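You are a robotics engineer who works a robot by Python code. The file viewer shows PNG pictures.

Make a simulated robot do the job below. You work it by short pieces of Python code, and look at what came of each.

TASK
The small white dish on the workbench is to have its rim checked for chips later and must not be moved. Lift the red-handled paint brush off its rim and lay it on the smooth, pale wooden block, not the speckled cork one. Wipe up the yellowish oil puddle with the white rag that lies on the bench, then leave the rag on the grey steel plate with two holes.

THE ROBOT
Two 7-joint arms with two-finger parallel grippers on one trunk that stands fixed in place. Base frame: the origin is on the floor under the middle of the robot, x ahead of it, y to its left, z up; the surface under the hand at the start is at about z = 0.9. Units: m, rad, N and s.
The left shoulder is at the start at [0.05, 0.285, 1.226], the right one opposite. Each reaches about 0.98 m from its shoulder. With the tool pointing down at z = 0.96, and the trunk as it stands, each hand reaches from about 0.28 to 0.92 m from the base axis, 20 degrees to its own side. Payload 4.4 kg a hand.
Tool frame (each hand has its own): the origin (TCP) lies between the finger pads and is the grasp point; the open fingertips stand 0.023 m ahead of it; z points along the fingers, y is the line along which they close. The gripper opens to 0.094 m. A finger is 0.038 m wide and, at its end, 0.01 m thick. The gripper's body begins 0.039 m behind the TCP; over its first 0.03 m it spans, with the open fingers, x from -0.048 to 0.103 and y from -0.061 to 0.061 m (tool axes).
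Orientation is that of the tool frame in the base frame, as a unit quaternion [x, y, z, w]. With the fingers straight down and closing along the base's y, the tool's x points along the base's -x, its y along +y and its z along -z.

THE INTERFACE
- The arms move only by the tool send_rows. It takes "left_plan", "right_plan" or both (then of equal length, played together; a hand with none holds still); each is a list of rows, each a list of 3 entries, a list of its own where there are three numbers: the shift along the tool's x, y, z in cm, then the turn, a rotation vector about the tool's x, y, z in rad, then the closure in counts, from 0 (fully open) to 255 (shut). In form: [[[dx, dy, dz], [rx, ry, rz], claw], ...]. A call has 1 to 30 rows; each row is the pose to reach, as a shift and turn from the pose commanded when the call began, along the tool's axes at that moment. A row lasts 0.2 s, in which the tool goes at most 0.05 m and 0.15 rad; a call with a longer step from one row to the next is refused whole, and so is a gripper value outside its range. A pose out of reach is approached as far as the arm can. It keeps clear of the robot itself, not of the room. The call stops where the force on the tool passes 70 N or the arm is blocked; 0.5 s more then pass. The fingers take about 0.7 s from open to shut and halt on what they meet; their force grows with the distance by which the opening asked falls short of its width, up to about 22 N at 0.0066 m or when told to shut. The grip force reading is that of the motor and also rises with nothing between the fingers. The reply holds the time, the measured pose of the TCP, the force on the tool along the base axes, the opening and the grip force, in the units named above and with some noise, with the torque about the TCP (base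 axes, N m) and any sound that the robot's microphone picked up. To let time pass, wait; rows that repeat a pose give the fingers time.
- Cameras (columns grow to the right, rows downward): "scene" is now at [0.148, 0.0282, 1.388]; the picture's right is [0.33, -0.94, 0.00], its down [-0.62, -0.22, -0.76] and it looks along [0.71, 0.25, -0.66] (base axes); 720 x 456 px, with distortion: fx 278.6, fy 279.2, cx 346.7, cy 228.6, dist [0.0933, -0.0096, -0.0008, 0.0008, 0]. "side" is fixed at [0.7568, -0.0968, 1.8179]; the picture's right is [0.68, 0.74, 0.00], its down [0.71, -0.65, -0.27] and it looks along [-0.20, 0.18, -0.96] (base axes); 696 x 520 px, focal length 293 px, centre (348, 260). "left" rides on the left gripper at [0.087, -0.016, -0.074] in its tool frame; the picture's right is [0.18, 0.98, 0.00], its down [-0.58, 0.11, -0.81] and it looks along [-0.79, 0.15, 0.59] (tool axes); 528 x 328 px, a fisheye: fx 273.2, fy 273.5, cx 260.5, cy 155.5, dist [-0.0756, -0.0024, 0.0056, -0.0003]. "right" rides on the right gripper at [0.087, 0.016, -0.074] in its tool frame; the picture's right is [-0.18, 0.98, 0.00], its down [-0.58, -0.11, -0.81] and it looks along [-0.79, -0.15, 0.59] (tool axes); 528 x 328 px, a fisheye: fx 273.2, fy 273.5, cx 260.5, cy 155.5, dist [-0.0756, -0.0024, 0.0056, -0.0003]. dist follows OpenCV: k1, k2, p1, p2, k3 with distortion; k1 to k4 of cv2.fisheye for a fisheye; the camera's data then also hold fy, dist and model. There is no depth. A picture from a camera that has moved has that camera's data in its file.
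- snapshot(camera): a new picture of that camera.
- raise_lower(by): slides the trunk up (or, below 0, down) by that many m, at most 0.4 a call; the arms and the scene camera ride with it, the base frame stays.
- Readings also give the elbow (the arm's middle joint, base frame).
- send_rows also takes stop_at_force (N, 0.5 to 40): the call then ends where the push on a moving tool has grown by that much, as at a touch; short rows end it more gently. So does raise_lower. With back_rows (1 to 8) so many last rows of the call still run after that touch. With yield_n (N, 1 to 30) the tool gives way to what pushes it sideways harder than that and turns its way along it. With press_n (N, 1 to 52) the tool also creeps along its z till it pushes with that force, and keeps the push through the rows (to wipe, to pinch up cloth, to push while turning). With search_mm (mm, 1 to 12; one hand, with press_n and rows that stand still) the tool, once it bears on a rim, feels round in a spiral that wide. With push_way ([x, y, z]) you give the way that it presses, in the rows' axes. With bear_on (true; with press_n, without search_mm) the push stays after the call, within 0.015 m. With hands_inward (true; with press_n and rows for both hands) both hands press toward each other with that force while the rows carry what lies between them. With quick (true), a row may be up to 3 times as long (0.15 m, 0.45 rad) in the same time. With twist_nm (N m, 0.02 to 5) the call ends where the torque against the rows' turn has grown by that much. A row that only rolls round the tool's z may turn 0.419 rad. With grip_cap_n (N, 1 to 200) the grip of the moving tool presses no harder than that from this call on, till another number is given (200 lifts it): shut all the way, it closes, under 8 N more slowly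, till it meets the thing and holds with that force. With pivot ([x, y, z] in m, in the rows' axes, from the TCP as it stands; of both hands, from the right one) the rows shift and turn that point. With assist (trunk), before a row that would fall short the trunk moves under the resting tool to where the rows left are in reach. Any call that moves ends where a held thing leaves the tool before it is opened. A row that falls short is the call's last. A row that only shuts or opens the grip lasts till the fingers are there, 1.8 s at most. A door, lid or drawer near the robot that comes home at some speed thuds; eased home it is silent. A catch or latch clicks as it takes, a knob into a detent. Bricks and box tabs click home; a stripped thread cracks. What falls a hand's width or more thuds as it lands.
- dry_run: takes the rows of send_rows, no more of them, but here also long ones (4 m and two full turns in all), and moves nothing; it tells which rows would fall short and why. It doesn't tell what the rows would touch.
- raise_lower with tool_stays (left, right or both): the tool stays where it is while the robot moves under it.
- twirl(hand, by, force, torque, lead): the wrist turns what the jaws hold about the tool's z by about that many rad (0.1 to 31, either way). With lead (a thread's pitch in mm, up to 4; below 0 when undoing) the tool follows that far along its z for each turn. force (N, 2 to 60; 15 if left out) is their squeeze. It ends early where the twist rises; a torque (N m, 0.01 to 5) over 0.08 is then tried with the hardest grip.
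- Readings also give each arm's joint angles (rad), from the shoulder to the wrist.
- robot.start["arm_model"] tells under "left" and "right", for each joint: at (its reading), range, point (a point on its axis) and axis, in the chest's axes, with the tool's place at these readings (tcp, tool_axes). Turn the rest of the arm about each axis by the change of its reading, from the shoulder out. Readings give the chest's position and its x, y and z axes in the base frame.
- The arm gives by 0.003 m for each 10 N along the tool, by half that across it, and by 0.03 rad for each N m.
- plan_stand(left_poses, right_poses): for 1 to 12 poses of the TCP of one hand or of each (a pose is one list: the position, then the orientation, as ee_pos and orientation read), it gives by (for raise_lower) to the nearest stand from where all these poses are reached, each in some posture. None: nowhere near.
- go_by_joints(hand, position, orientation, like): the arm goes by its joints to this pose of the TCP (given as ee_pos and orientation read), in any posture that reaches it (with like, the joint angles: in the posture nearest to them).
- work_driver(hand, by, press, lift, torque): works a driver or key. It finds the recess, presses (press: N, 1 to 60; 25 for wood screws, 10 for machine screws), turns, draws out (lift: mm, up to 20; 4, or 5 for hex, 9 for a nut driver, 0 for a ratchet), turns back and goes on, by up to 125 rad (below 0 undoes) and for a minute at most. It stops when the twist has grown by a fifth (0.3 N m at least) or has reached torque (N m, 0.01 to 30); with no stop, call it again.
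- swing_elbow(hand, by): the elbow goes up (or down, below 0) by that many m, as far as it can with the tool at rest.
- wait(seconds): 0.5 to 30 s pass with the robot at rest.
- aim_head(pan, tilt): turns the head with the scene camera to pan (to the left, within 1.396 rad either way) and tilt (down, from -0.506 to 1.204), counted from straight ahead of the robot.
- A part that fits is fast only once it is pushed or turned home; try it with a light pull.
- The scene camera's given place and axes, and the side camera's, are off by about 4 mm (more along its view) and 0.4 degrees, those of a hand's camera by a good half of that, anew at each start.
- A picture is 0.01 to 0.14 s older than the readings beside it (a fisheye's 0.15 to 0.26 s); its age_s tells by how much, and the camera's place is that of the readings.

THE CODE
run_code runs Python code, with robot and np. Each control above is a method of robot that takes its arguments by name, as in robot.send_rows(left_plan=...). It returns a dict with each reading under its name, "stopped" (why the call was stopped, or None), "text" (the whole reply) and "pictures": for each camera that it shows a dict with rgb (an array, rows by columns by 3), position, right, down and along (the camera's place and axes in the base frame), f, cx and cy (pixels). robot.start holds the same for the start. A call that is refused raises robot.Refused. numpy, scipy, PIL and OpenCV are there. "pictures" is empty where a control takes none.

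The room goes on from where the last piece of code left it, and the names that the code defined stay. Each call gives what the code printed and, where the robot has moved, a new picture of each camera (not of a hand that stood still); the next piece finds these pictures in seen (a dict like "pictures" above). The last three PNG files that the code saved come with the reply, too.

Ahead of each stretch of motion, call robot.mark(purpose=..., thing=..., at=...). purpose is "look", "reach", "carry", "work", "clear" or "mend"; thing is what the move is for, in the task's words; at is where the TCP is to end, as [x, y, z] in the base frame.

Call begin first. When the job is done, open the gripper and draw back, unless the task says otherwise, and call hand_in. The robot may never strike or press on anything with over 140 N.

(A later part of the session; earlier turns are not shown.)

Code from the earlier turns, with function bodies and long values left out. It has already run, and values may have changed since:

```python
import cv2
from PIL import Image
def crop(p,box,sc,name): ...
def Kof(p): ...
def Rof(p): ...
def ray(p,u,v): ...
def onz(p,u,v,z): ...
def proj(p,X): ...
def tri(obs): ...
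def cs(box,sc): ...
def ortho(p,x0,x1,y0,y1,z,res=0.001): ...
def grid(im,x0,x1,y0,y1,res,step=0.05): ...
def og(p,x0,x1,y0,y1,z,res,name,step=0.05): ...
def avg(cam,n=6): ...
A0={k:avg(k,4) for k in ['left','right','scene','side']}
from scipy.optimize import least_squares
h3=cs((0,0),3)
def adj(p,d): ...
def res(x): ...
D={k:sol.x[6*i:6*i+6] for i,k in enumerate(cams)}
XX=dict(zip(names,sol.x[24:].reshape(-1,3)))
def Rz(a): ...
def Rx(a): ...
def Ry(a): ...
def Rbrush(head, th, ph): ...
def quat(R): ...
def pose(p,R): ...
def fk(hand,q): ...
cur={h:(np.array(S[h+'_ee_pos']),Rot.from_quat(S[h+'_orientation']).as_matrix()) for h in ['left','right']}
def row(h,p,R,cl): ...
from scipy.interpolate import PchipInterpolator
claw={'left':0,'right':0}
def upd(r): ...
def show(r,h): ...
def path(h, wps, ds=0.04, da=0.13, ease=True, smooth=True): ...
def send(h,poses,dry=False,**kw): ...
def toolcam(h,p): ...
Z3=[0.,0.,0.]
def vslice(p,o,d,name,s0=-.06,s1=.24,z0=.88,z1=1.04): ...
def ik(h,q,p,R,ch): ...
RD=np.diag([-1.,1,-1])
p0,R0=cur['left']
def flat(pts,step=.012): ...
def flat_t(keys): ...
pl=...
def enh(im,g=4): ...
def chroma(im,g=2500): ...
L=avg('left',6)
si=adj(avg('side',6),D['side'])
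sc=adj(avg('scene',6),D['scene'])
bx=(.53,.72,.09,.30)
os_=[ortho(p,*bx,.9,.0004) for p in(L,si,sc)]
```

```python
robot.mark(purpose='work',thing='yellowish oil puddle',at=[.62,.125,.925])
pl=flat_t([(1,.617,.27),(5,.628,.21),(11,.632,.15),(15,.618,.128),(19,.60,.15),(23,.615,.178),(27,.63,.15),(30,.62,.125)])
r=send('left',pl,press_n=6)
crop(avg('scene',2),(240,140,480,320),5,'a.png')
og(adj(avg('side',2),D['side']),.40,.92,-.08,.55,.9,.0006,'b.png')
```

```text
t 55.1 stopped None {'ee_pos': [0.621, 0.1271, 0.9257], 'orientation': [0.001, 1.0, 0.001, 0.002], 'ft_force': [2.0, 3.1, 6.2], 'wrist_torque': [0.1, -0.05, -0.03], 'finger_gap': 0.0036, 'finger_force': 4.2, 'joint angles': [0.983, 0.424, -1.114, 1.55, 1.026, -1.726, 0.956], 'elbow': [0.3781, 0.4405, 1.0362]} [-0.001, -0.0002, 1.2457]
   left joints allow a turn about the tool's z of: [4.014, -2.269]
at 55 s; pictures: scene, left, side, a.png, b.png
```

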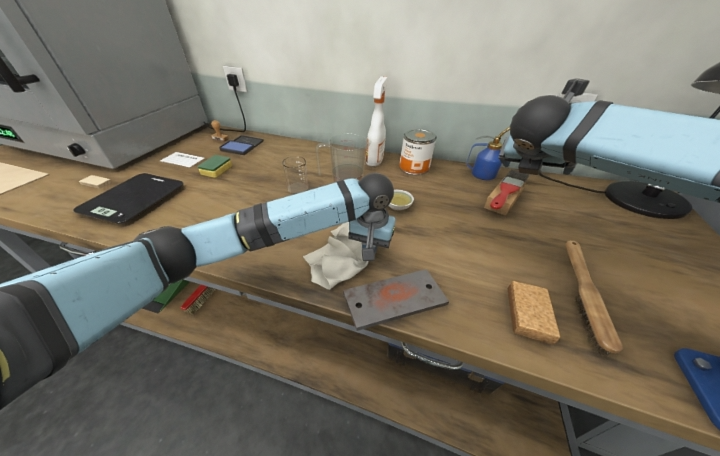

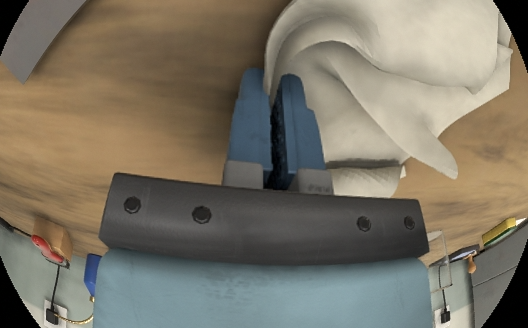

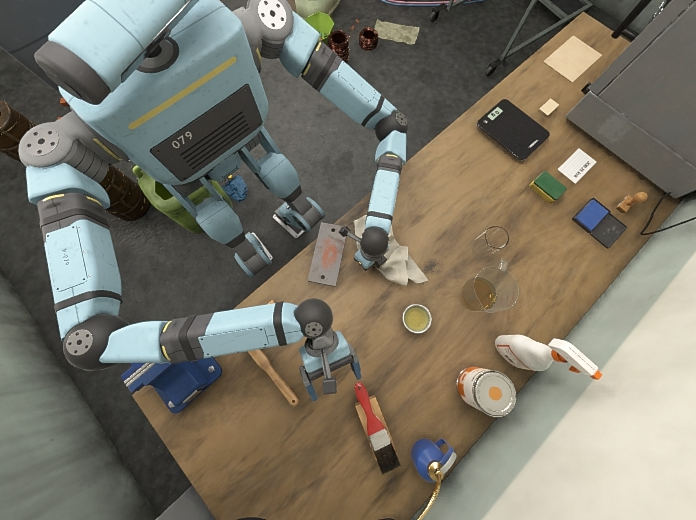

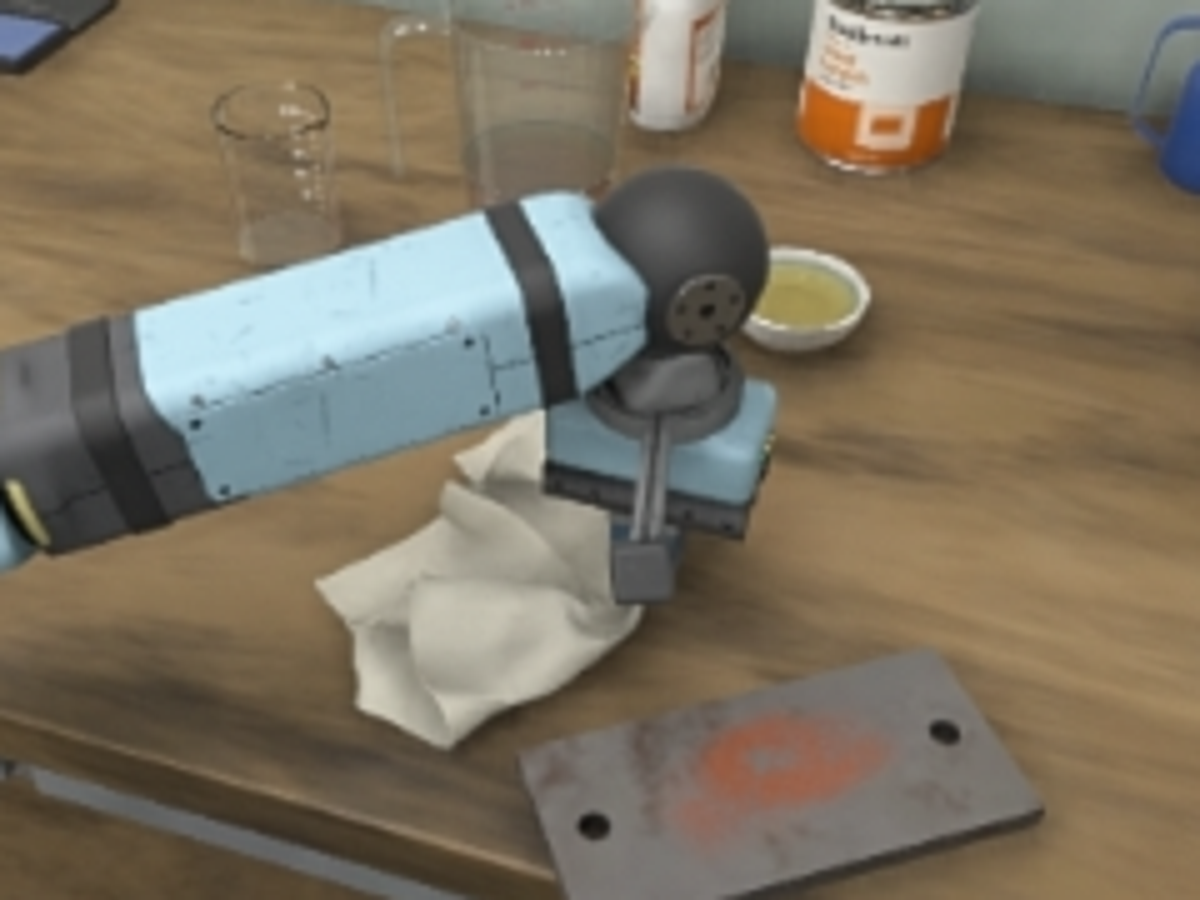

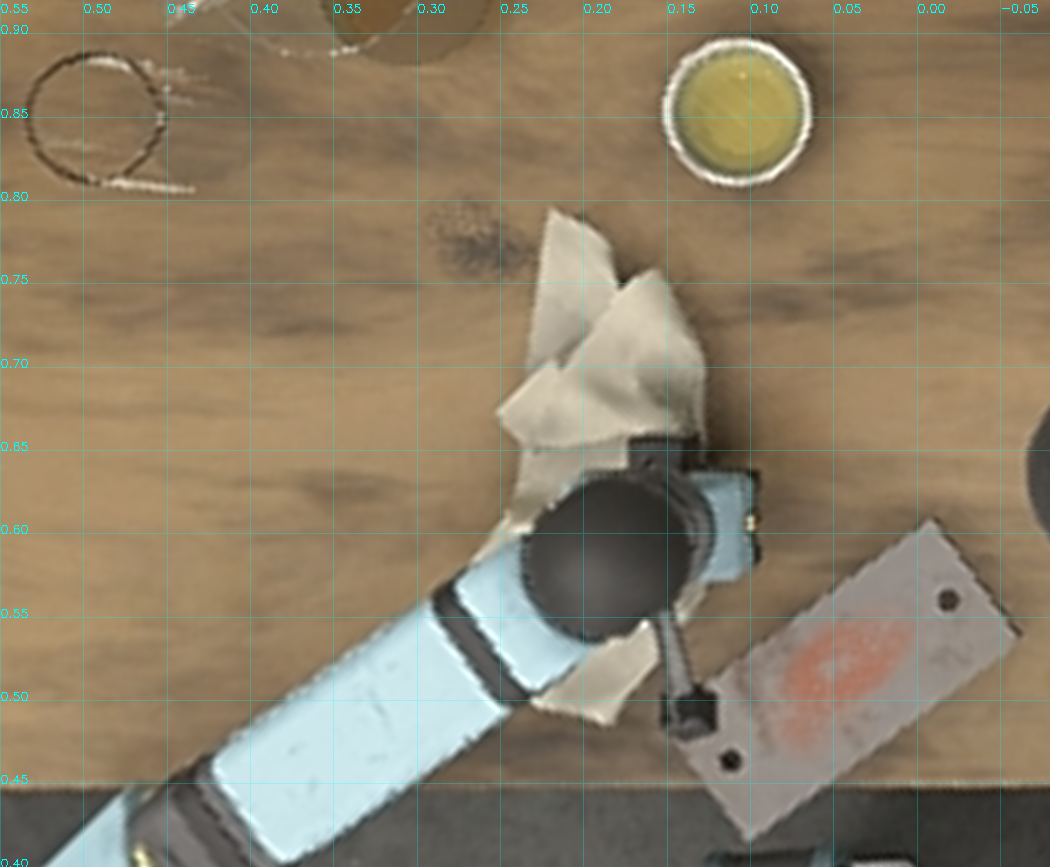

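```python
PC=np.array([.522,.037,.95])
robot.mark(purpose='carry',thing='white rag',at=[float(v) for v in PC])
p0=cur['left'][0]
RL=Rz(-53)@RD
pl=path('left',[(p0+[-.012,-.004,.09],RD,255),([.565,.085,1.11],Rz(-28)@RD,255),([PC[0],PC[1],1.13],RL,255)],ds=.028,da=.11)
send('left',pl,dry=True)
r=send('left',pl)
L=avg('left',6);si=adj(avg('side',6),D['side']);sc=adj(avg('scene',6),D['scene'])
crop(sc,(260,120,500,350),5,'a.png')
og(si,.35,.92,-.15,.45,.9,.0006,'b.png')
bx=(.53,.72,.11,.32)
os_=[ortho(p,*bx,.9,.0004) for p in(L,si,sc)]
Image.fromarray(np.vstack([np.hstack([grid(f(o),*bx,.0004,.02) for o in os_]) for f in(enh,chroma)])).save('c.png')
```

```text
13 every row is in reach
t 58.1 stopped None {'ee_pos': [0.5233, 0.0369, 1.1274], 'orientation': [0.446, 0.895, -0.002, 0.0], 'ft_force': [0.7, -0.1, 0.0], 'wrist_torque': [0.01, -0.01, 0.0], 'finger_gap': 0.0034, 'finger_force': 3.9, 'joint angles': [1.496, 0.386, -1.377, 1.819, 1.545, -1.742, 0.501], 'elbow': [0.4432, 0.4228, 1.2203]} [0.0006, -0.0003, 1.2459]
   left joints allow a turn about the tool's z of: [3.491, -2.443]
at 61 s; pictures: scene, left, side, a.png, b.png, c.png
```

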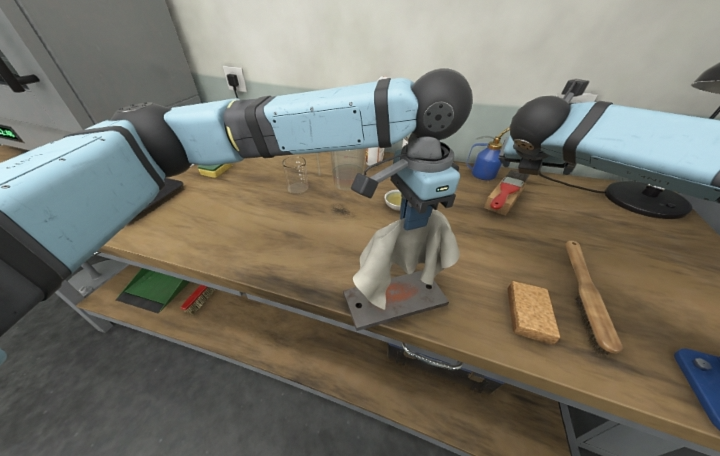

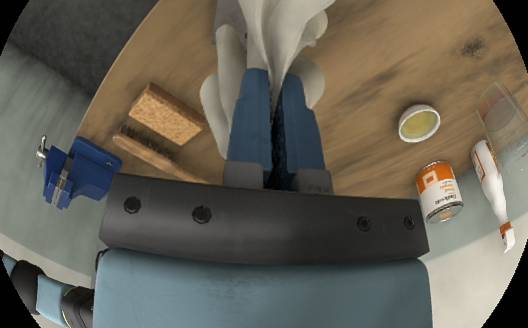

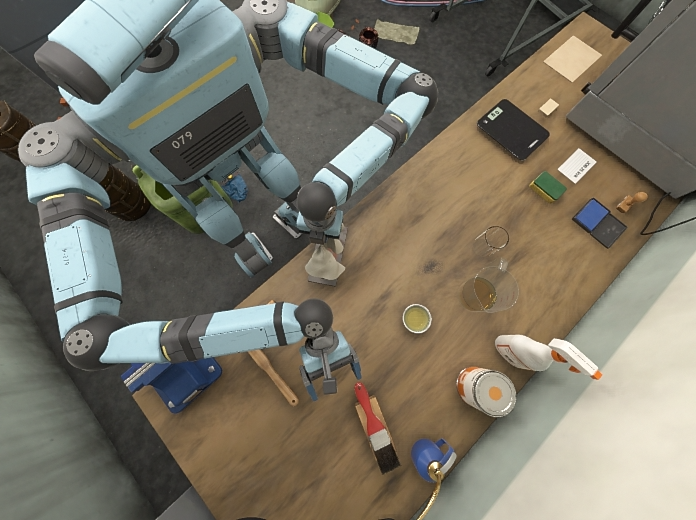

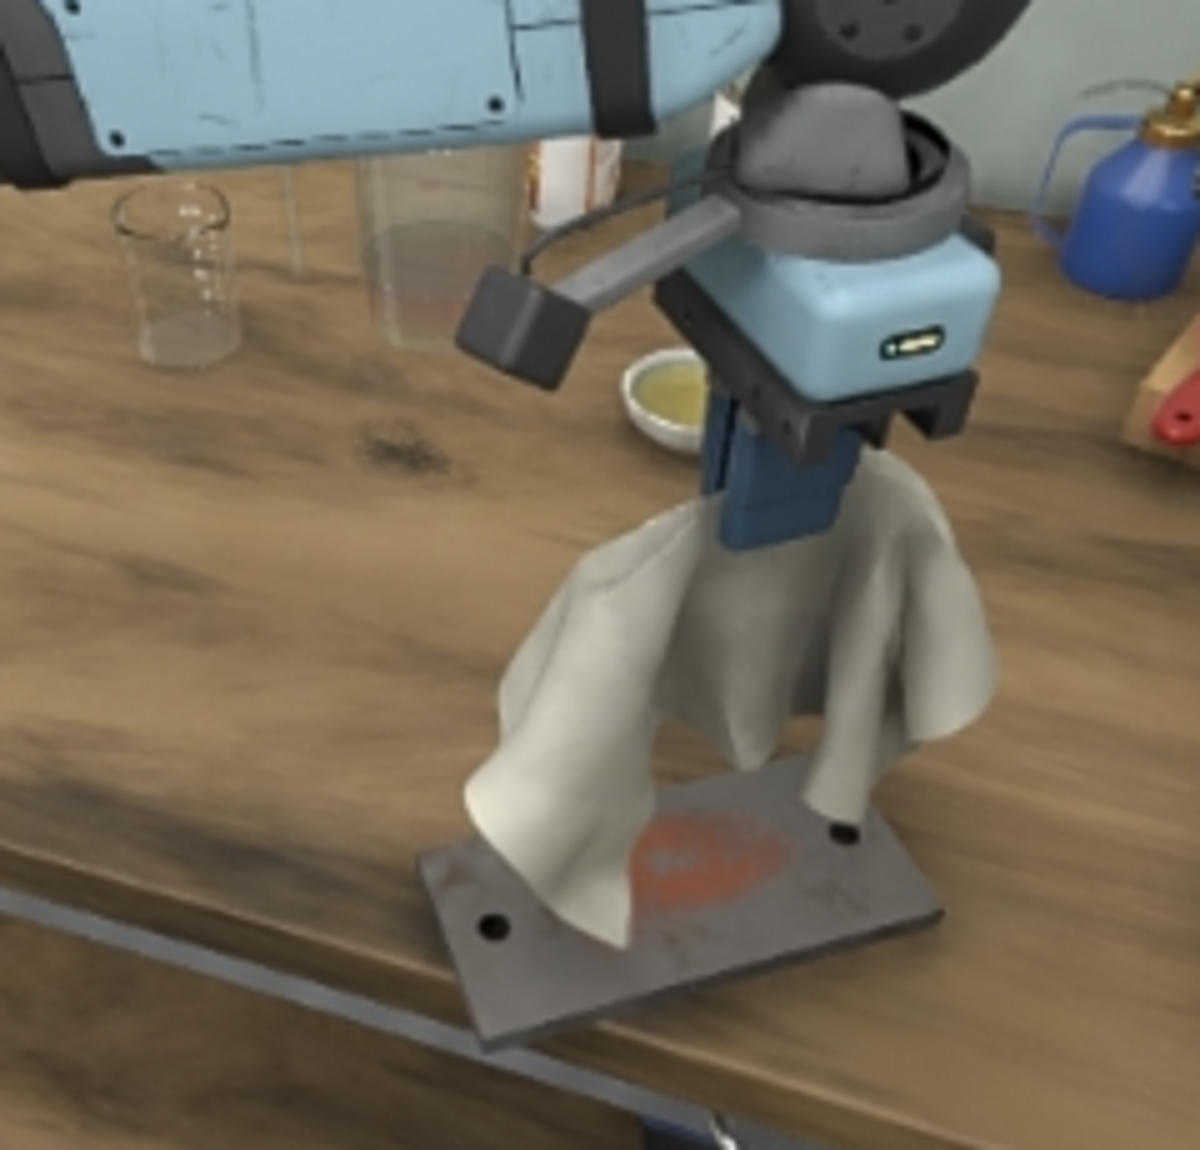

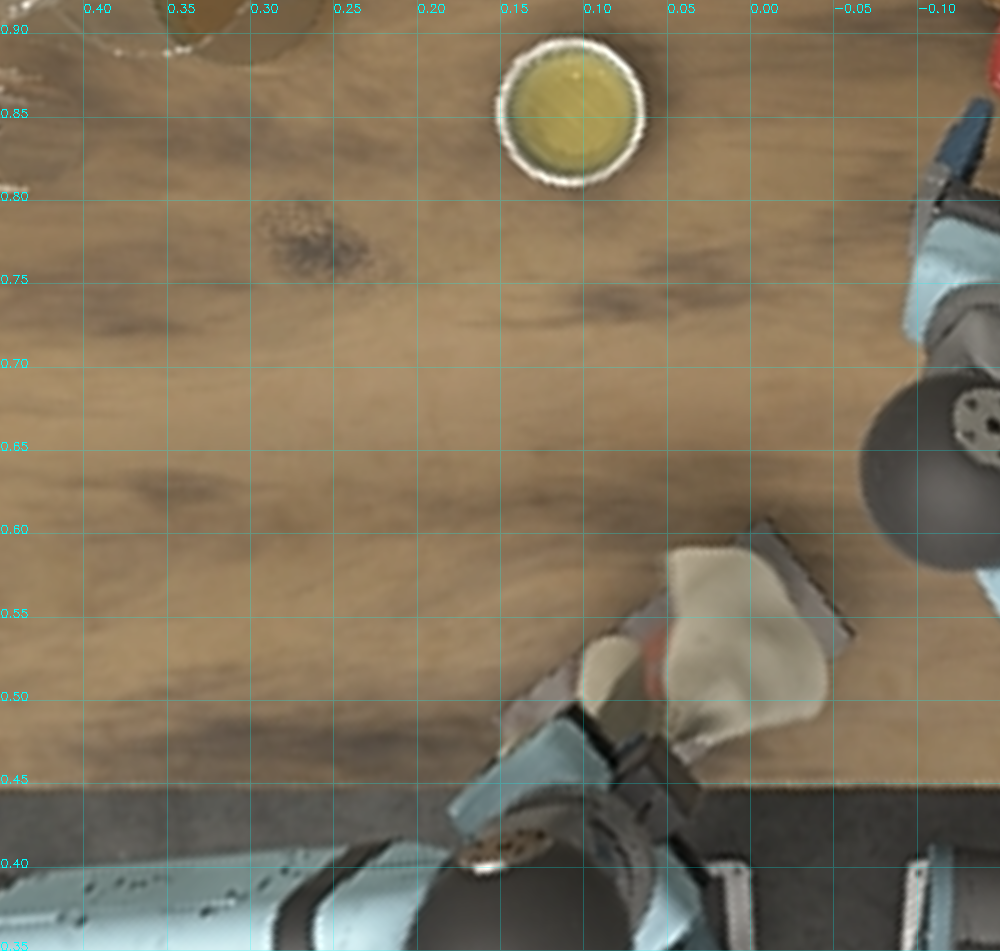

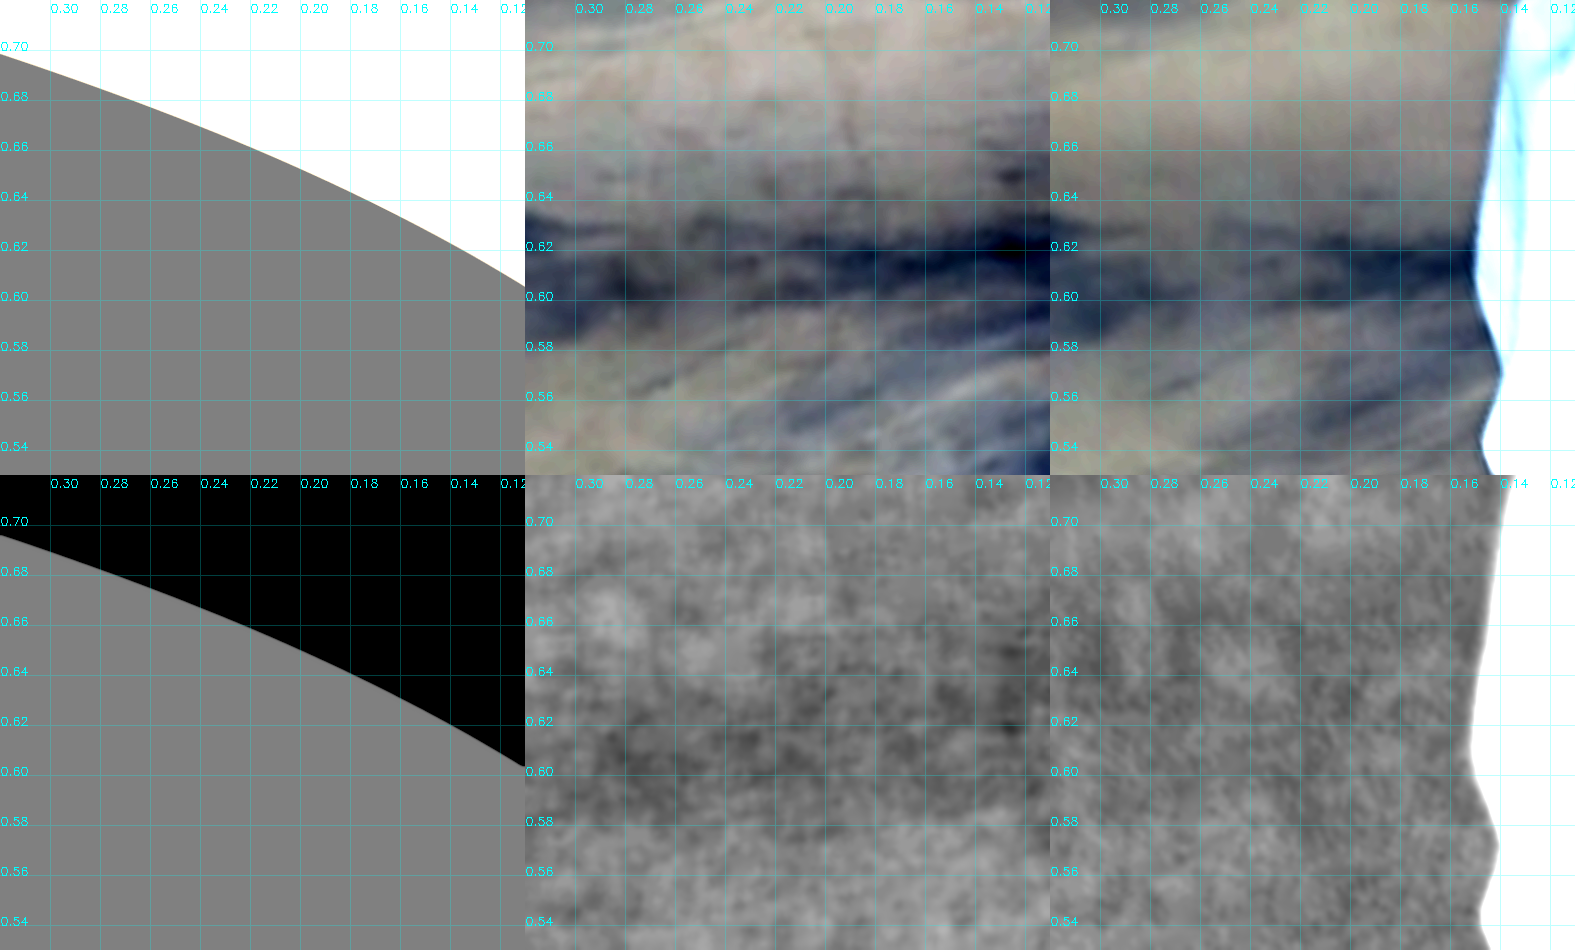

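```python
r=send('left',path('left',[([PC[0],PC[1],.985],RL,255)],ds=.015))
si=adj(avg('side',2),D['side']);sc=adj(avg('scene',2),D['scene'])
crop(sc,(290,180,500,360),5,'a.png')
def plate_view(ps,name,z=.915):
    bx=(.36,.70,-.13,.22);ims=[]
    for p in ps:
        im=grid(ortho(p,*bx,z,.0005),*bx,.0005,.05)
        poly=np.array([[(bx[3]-XX[k][1])/.0005,(bx[1]-XX[k][0])/.0005] for k in['pl1','pl2','pl3','pl4']]).round().astype(np.int32)
        cv2.polylines(im,[poly],True,(255,0,0),1);ims.append(im)
    Image.fromarray(np.hstack(ims)).save(name)
plate_view([si,sc],'b.png')
```

```text
t 63.9 stopped None {'ee_pos': [0.5208, 0.038, 0.9834], 'orientation': [0.445, 0.896, -0.001, -0.003], 'ft_force': [0.4, -1.3, 0.3], 'wrist_torque': [0.0, -0.04, -0.01], 'finger_gap': 0.0034, 'finger_force': 4.4, 'joint angles': [1.314, 0.394, -1.518, 1.798, 1.335, -1.581, 0.475], 'elbow': [0.4352, 0.4271, 1.145]} [0.0004, -0.0004, 1.2461]
   left joints allow a turn about the tool's z of: [3.491, -2.618]
at 64 s; pictures: scene, left, side, a.png, b.png
```

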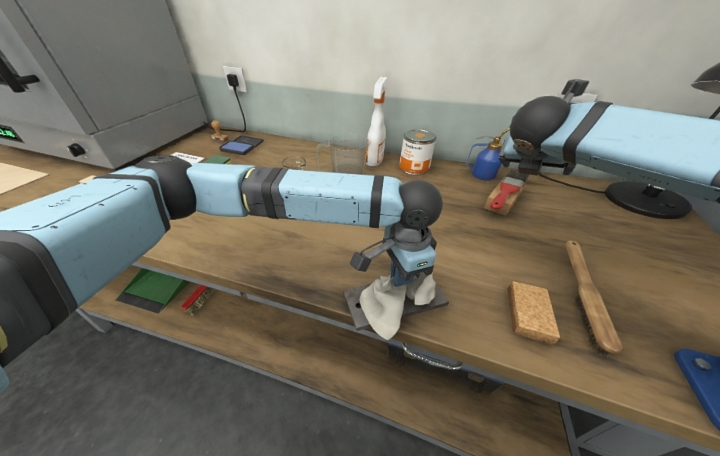

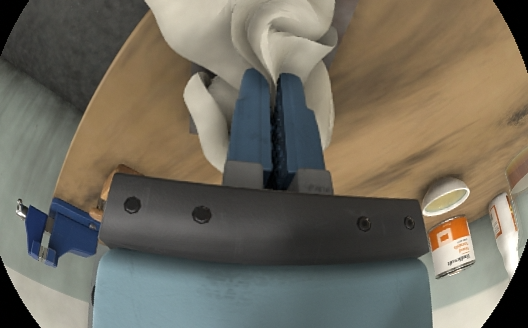

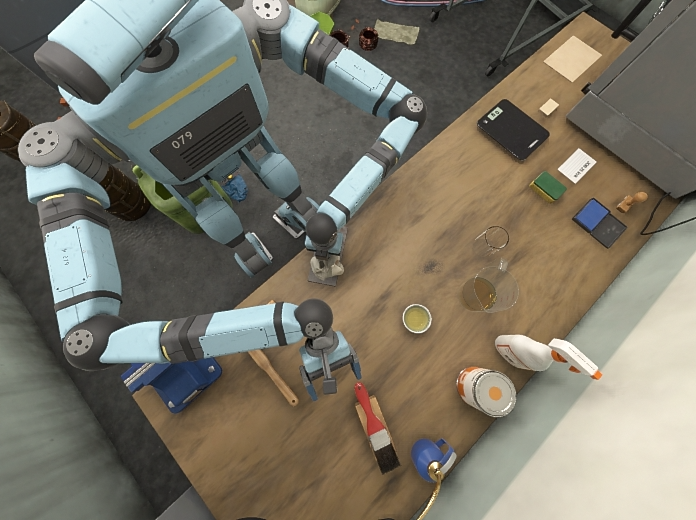

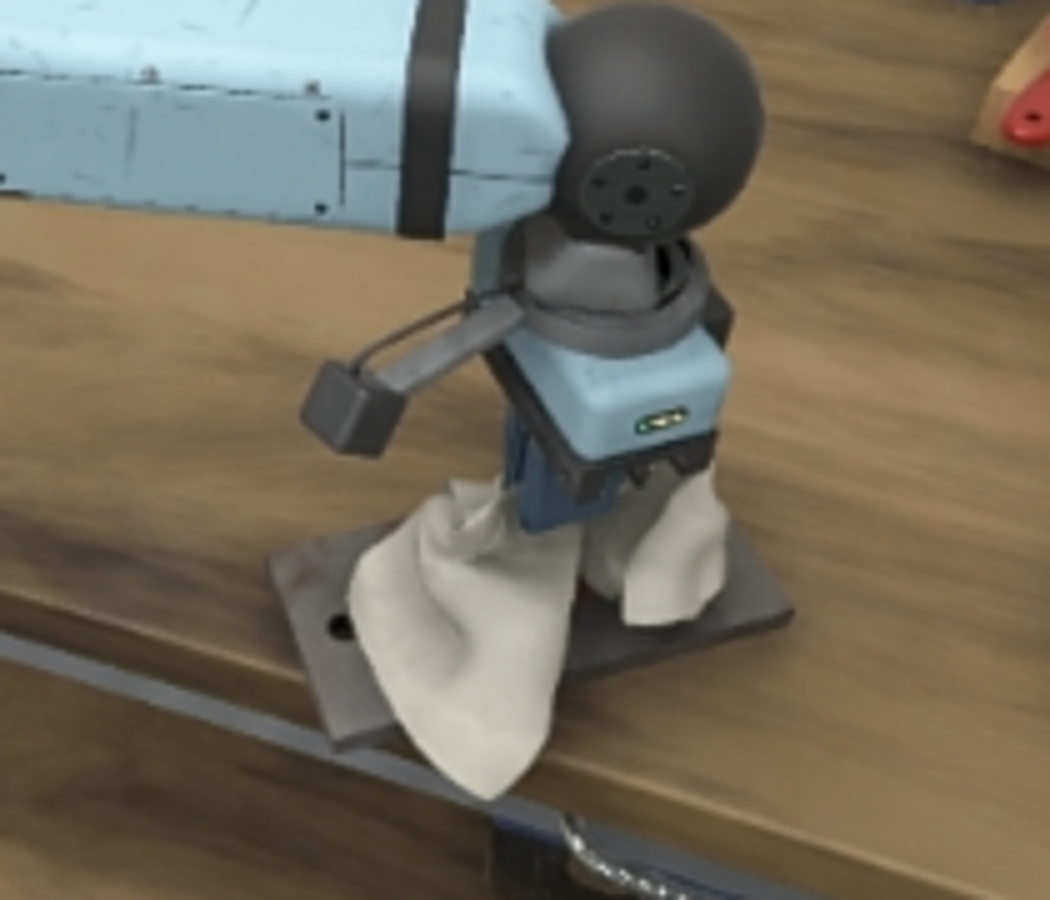

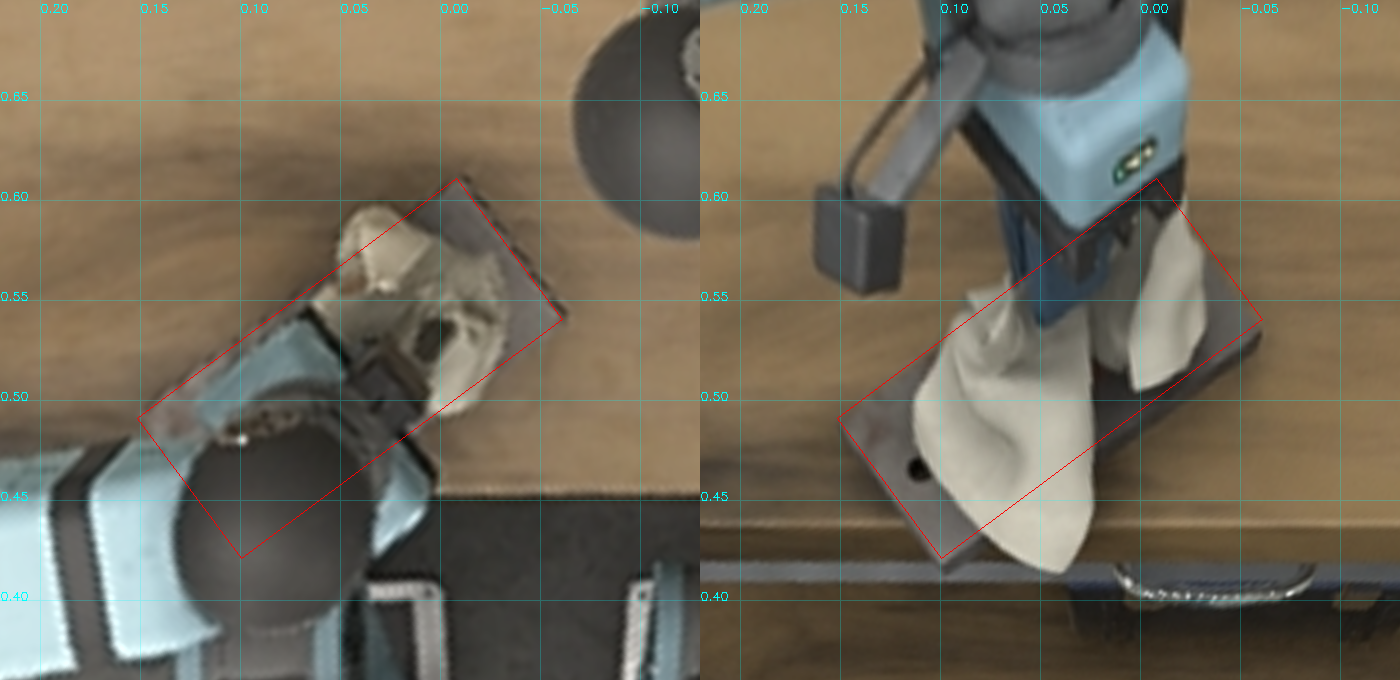

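```python
r=send('left',path('left',[([.528,.040,.955],RL,255)],ds=.01))
si=adj(avg('side',2),D['side']);sc=adj(avg('scene',2),D['scene'])
plate_view([si,sc],'b.png')
```

```text
t 65.1 stopped None {'ee_pos': [0.5288, 0.038, 0.9588], 'orientation': [0.448, 0.894, 0.0, 0.0], 'ft_force': [-0.2, 0.0, 0.9], 'wrist_torque': [-0.01, -0.01, 0.02], 'finger_gap': 0.0034, 'finger_force': 4.3, 'joint angles': [1.283, 0.393, -1.538, 1.765, 1.293, -1.545, 0.443], 'elbow': [0.4295, 0.4294, 1.1349]} [0.0004, -0.0004, 1.2461]
   left joints allow a turn about the tool's z of: [3.491, -2.793]
at 65 s; pictures: scene, left, side, b.png
```

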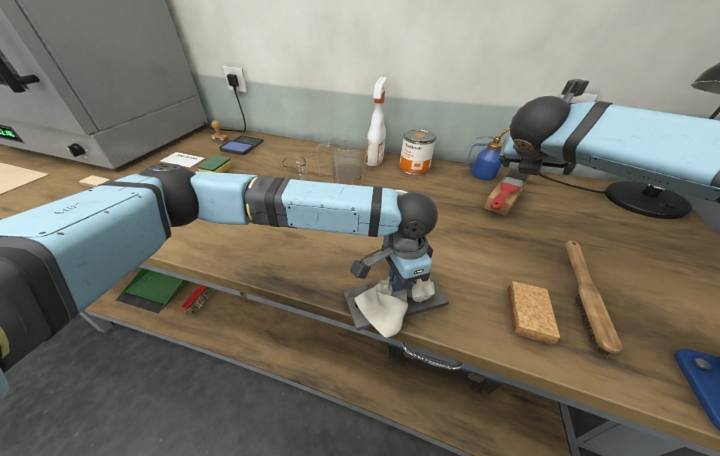

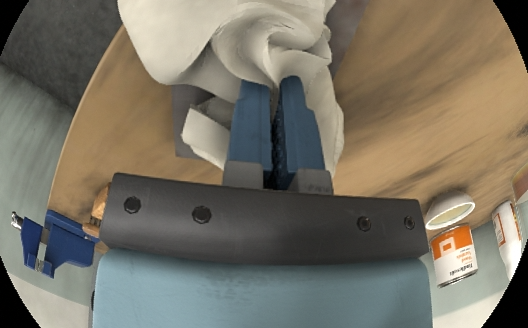

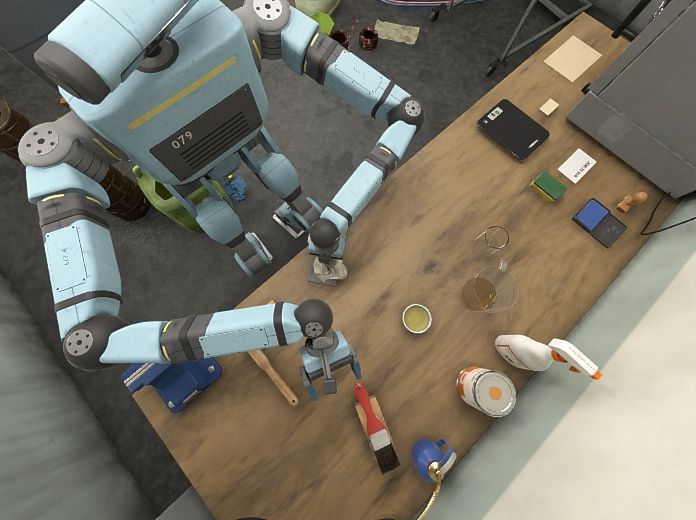

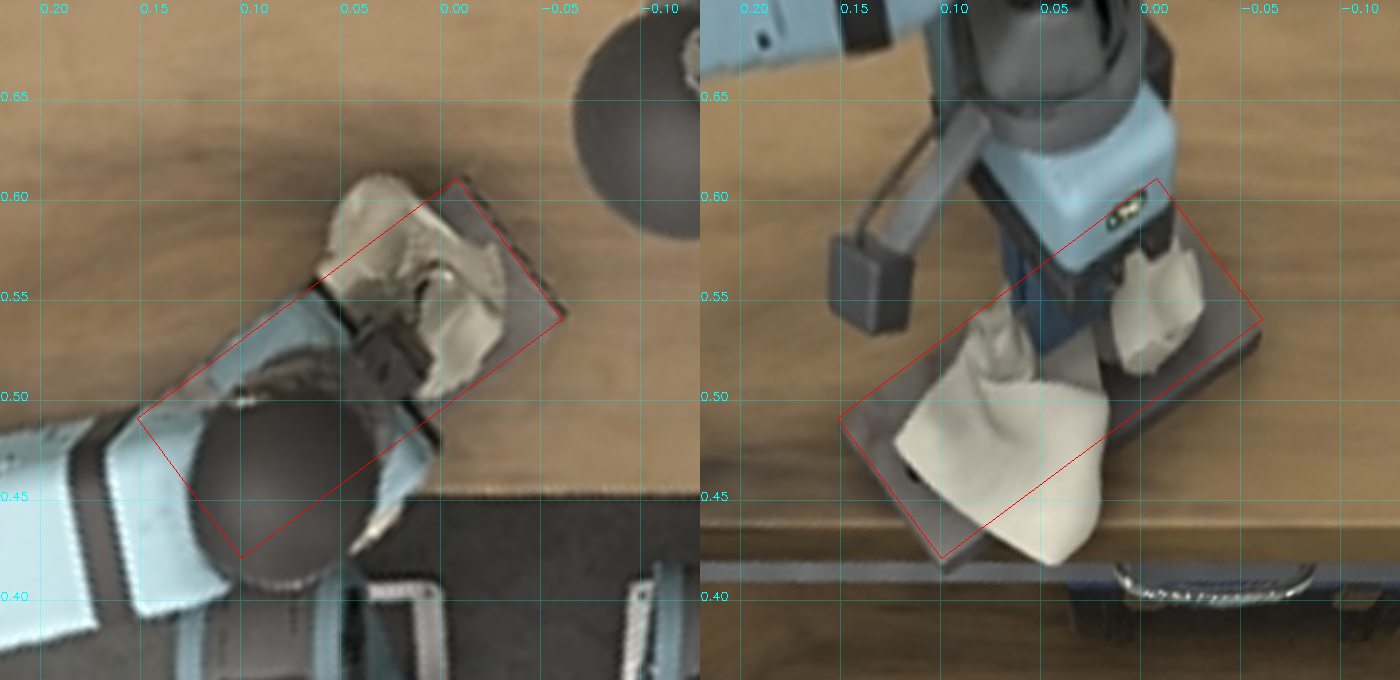

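```python
p0,R0=cur['left']
parkL=np.array([.53,.22,1.13])
robot.mark(purpose='clear',thing='white rag',at=[float(v) for v in parkL])
r=robot.send_rows(left_plan=[[Z3,Z3,160]]);upd(r);claw['left']=160;show(r,'left')
r=send('left',path('left',[(p0+[0,0,.04],R0,150),(p0+[0,0,.10],R0,80)],ds=.02))
si=adj(avg('side',1),D['side']);sc=adj(avg('scene',1),D['scene'])
plate_view([si,sc],'b.png')
```

```text
t 70.3 stopped None {'ee_pos': [0.5273, 0.0391, 0.9577], 'orientation': [0.448, 0.894, 0.001, 0.001], 'ft_force': [-0.3, 0.6, 0.9], 'mean force': [0.14, 0.02, 0.4], 'wrist_torque': [0.04, -0.02, -0.01], 'finger_gap': 0.0357, 'finger_force': 0.0, 'joint angles': [1.283, 0.393, -1.538, 1.765, 1.292, -1.543, 0.443], 'elbow': [0.4288, 0.4266, 1.1313]} [0.0004, -0.0003, 1.246]
   left joints allow a turn about the tool's z of: [3.491, -2.793]
t 72.1 stopped None {'ee_pos': [0.5286, 0.0382, 1.0564], 'orientation': [0.448, 0.894, 0.0, 0.003], 'ft_force': [-0.5, 0.7, 0.3], 'wrist_torque': [0.01, -0.01, -0.02], 'finger_gap': 0.0642, 'finger_force': 0.1, 'joint angles': [1.415, 0.394, -1.452, 1.81, 1.442, -1.656, 0.471], 'elbow': [0.4414, 0.4295, 1.1845]} [0.0006, 0.0005, 1.2434]
   left joints allow a turn about the tool's z of: [3.491, -2.618]
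at 72 s; pictures: scene, left, side, b.png
```

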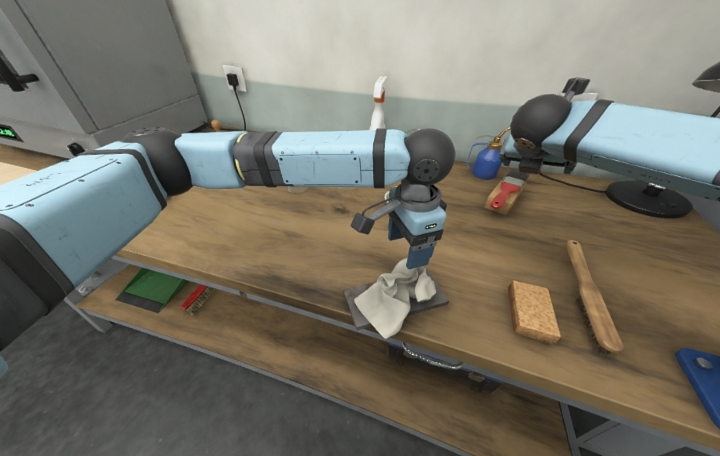

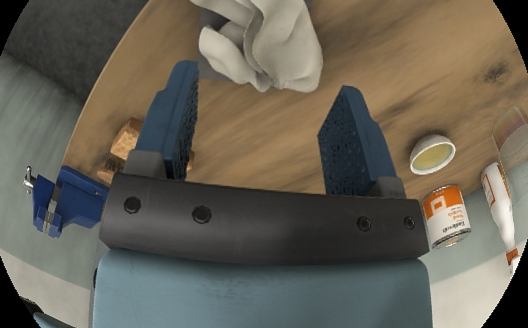

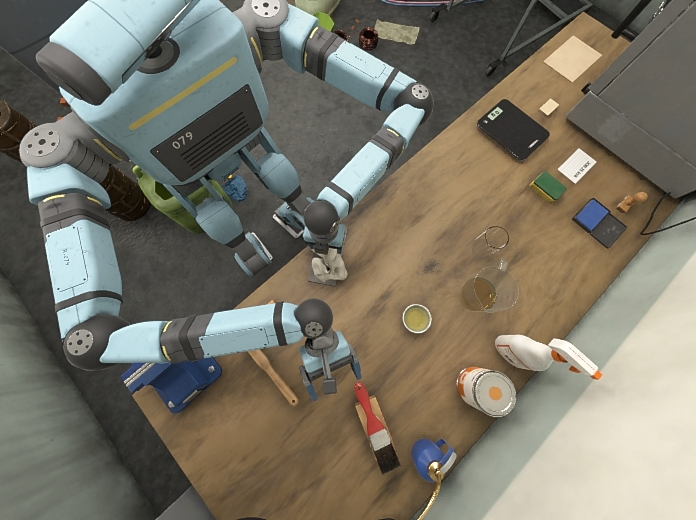

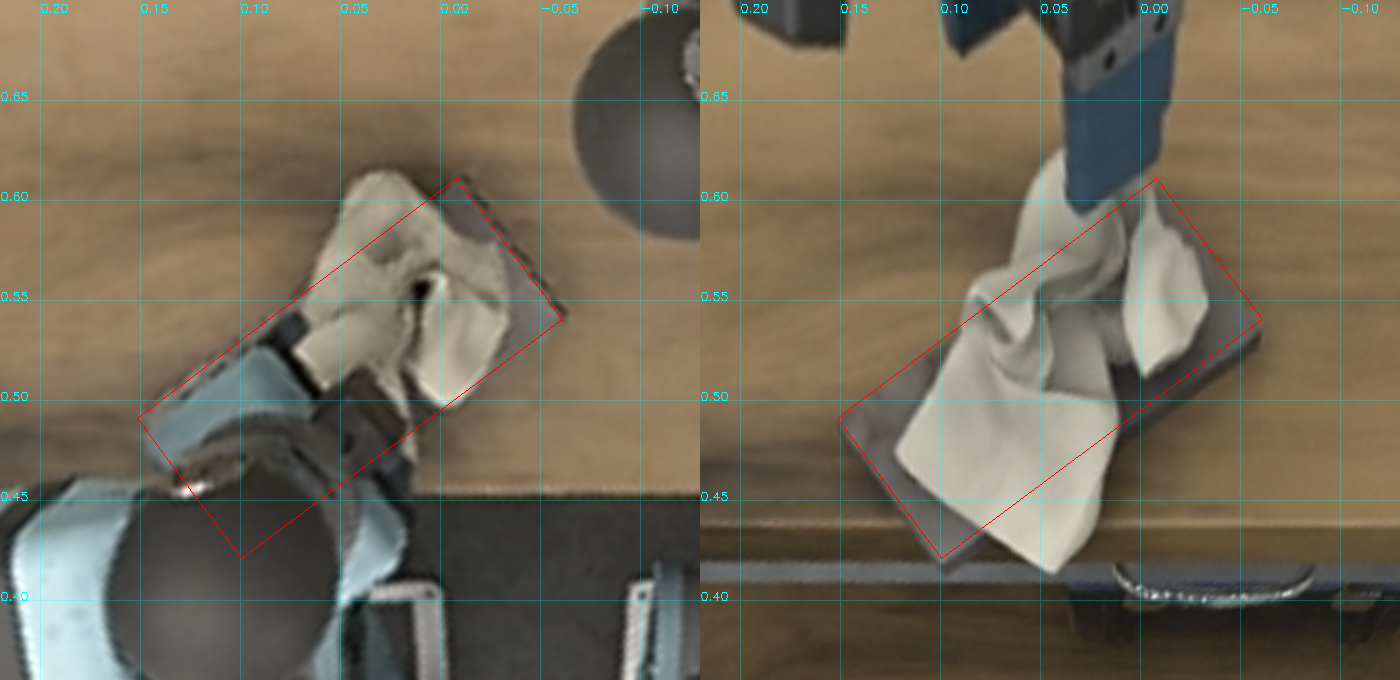

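```python
parkL=np.array([.50,.25,1.11])
robot.mark(purpose='clear',thing='white rag',at=[float(v) for v in parkL])
r=send('left',path('left',[(parkL,cur['left'][1],0)],ds=.04))
F={k:avg(k,5) for k in['side','scene','left']}
si=adj(F['side'],D['side']);sc=adj(F['scene'],D['scene'])
plate_view([si,sc],'a.png')
d=np.abs(F['side']['rgb'].astype(int)-A0['side']['rgb'].astype(int)).max(2)
Image.fromarray(np.clip(d*4,0,255).astype(np.uint8)).resize((1392,1040)).save('b.png')
bx=(.52,.75,.10,.36)
o=ortho(F['left'],*bx,.9,.0005)
Image.fromarray(np.hstack([grid(x,*bx,.0005,.05) for x in(o,enh(o,3),chroma(o))])).save('c.png')
def rim(p):
    im=p['rgb'].astype(float).min(2);ys,xs=np.mgrid[298:340,396:438];w=im[298:340,396:438]
    rr=np.hypot(xs-417,ys-318.3);an=np.degrees(np.arctan2(-(ys-318.3),xs-417))%360
    m=(w>170)&(rr>12)&(rr<17)&(((an>100)&(an<200))|((an>250)&(an<350)))
    return least_squares(lambda x:np.hypot(xs[m]-x[0],ys[m]-x[1])-x[2],[417,318,14]).x
print(rim(A0['side']),rim(F['side']))
```

```text
t 74.0 stopped None {'ee_pos': [0.5012, 0.2481, 1.1095], 'orientation': [0.449, 0.893, -0.003, 0.002], 'ft_force': [0.0, -0.7, -0.3], 'wrist_torque': [-0.02, 0.0, 0.02], 'finger_gap': 0.0917, 'finger_force': 0.0, 'joint angles': [1.435, 0.904, -1.344, 2.073, 1.553, -1.709, 0.227], 'elbow': [0.3216, 0.6026, 1.2146]} [-0.0008, 0.0002, 1.2478]
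   left joints allow a turn about the tool's z of: [3.142, -2.793]
[417.0714 317.7646  14.3605] [416.756  317.7948  14.0573]
at 74 s; pictures: scene, left, side, a.png, b.png, c.png
```

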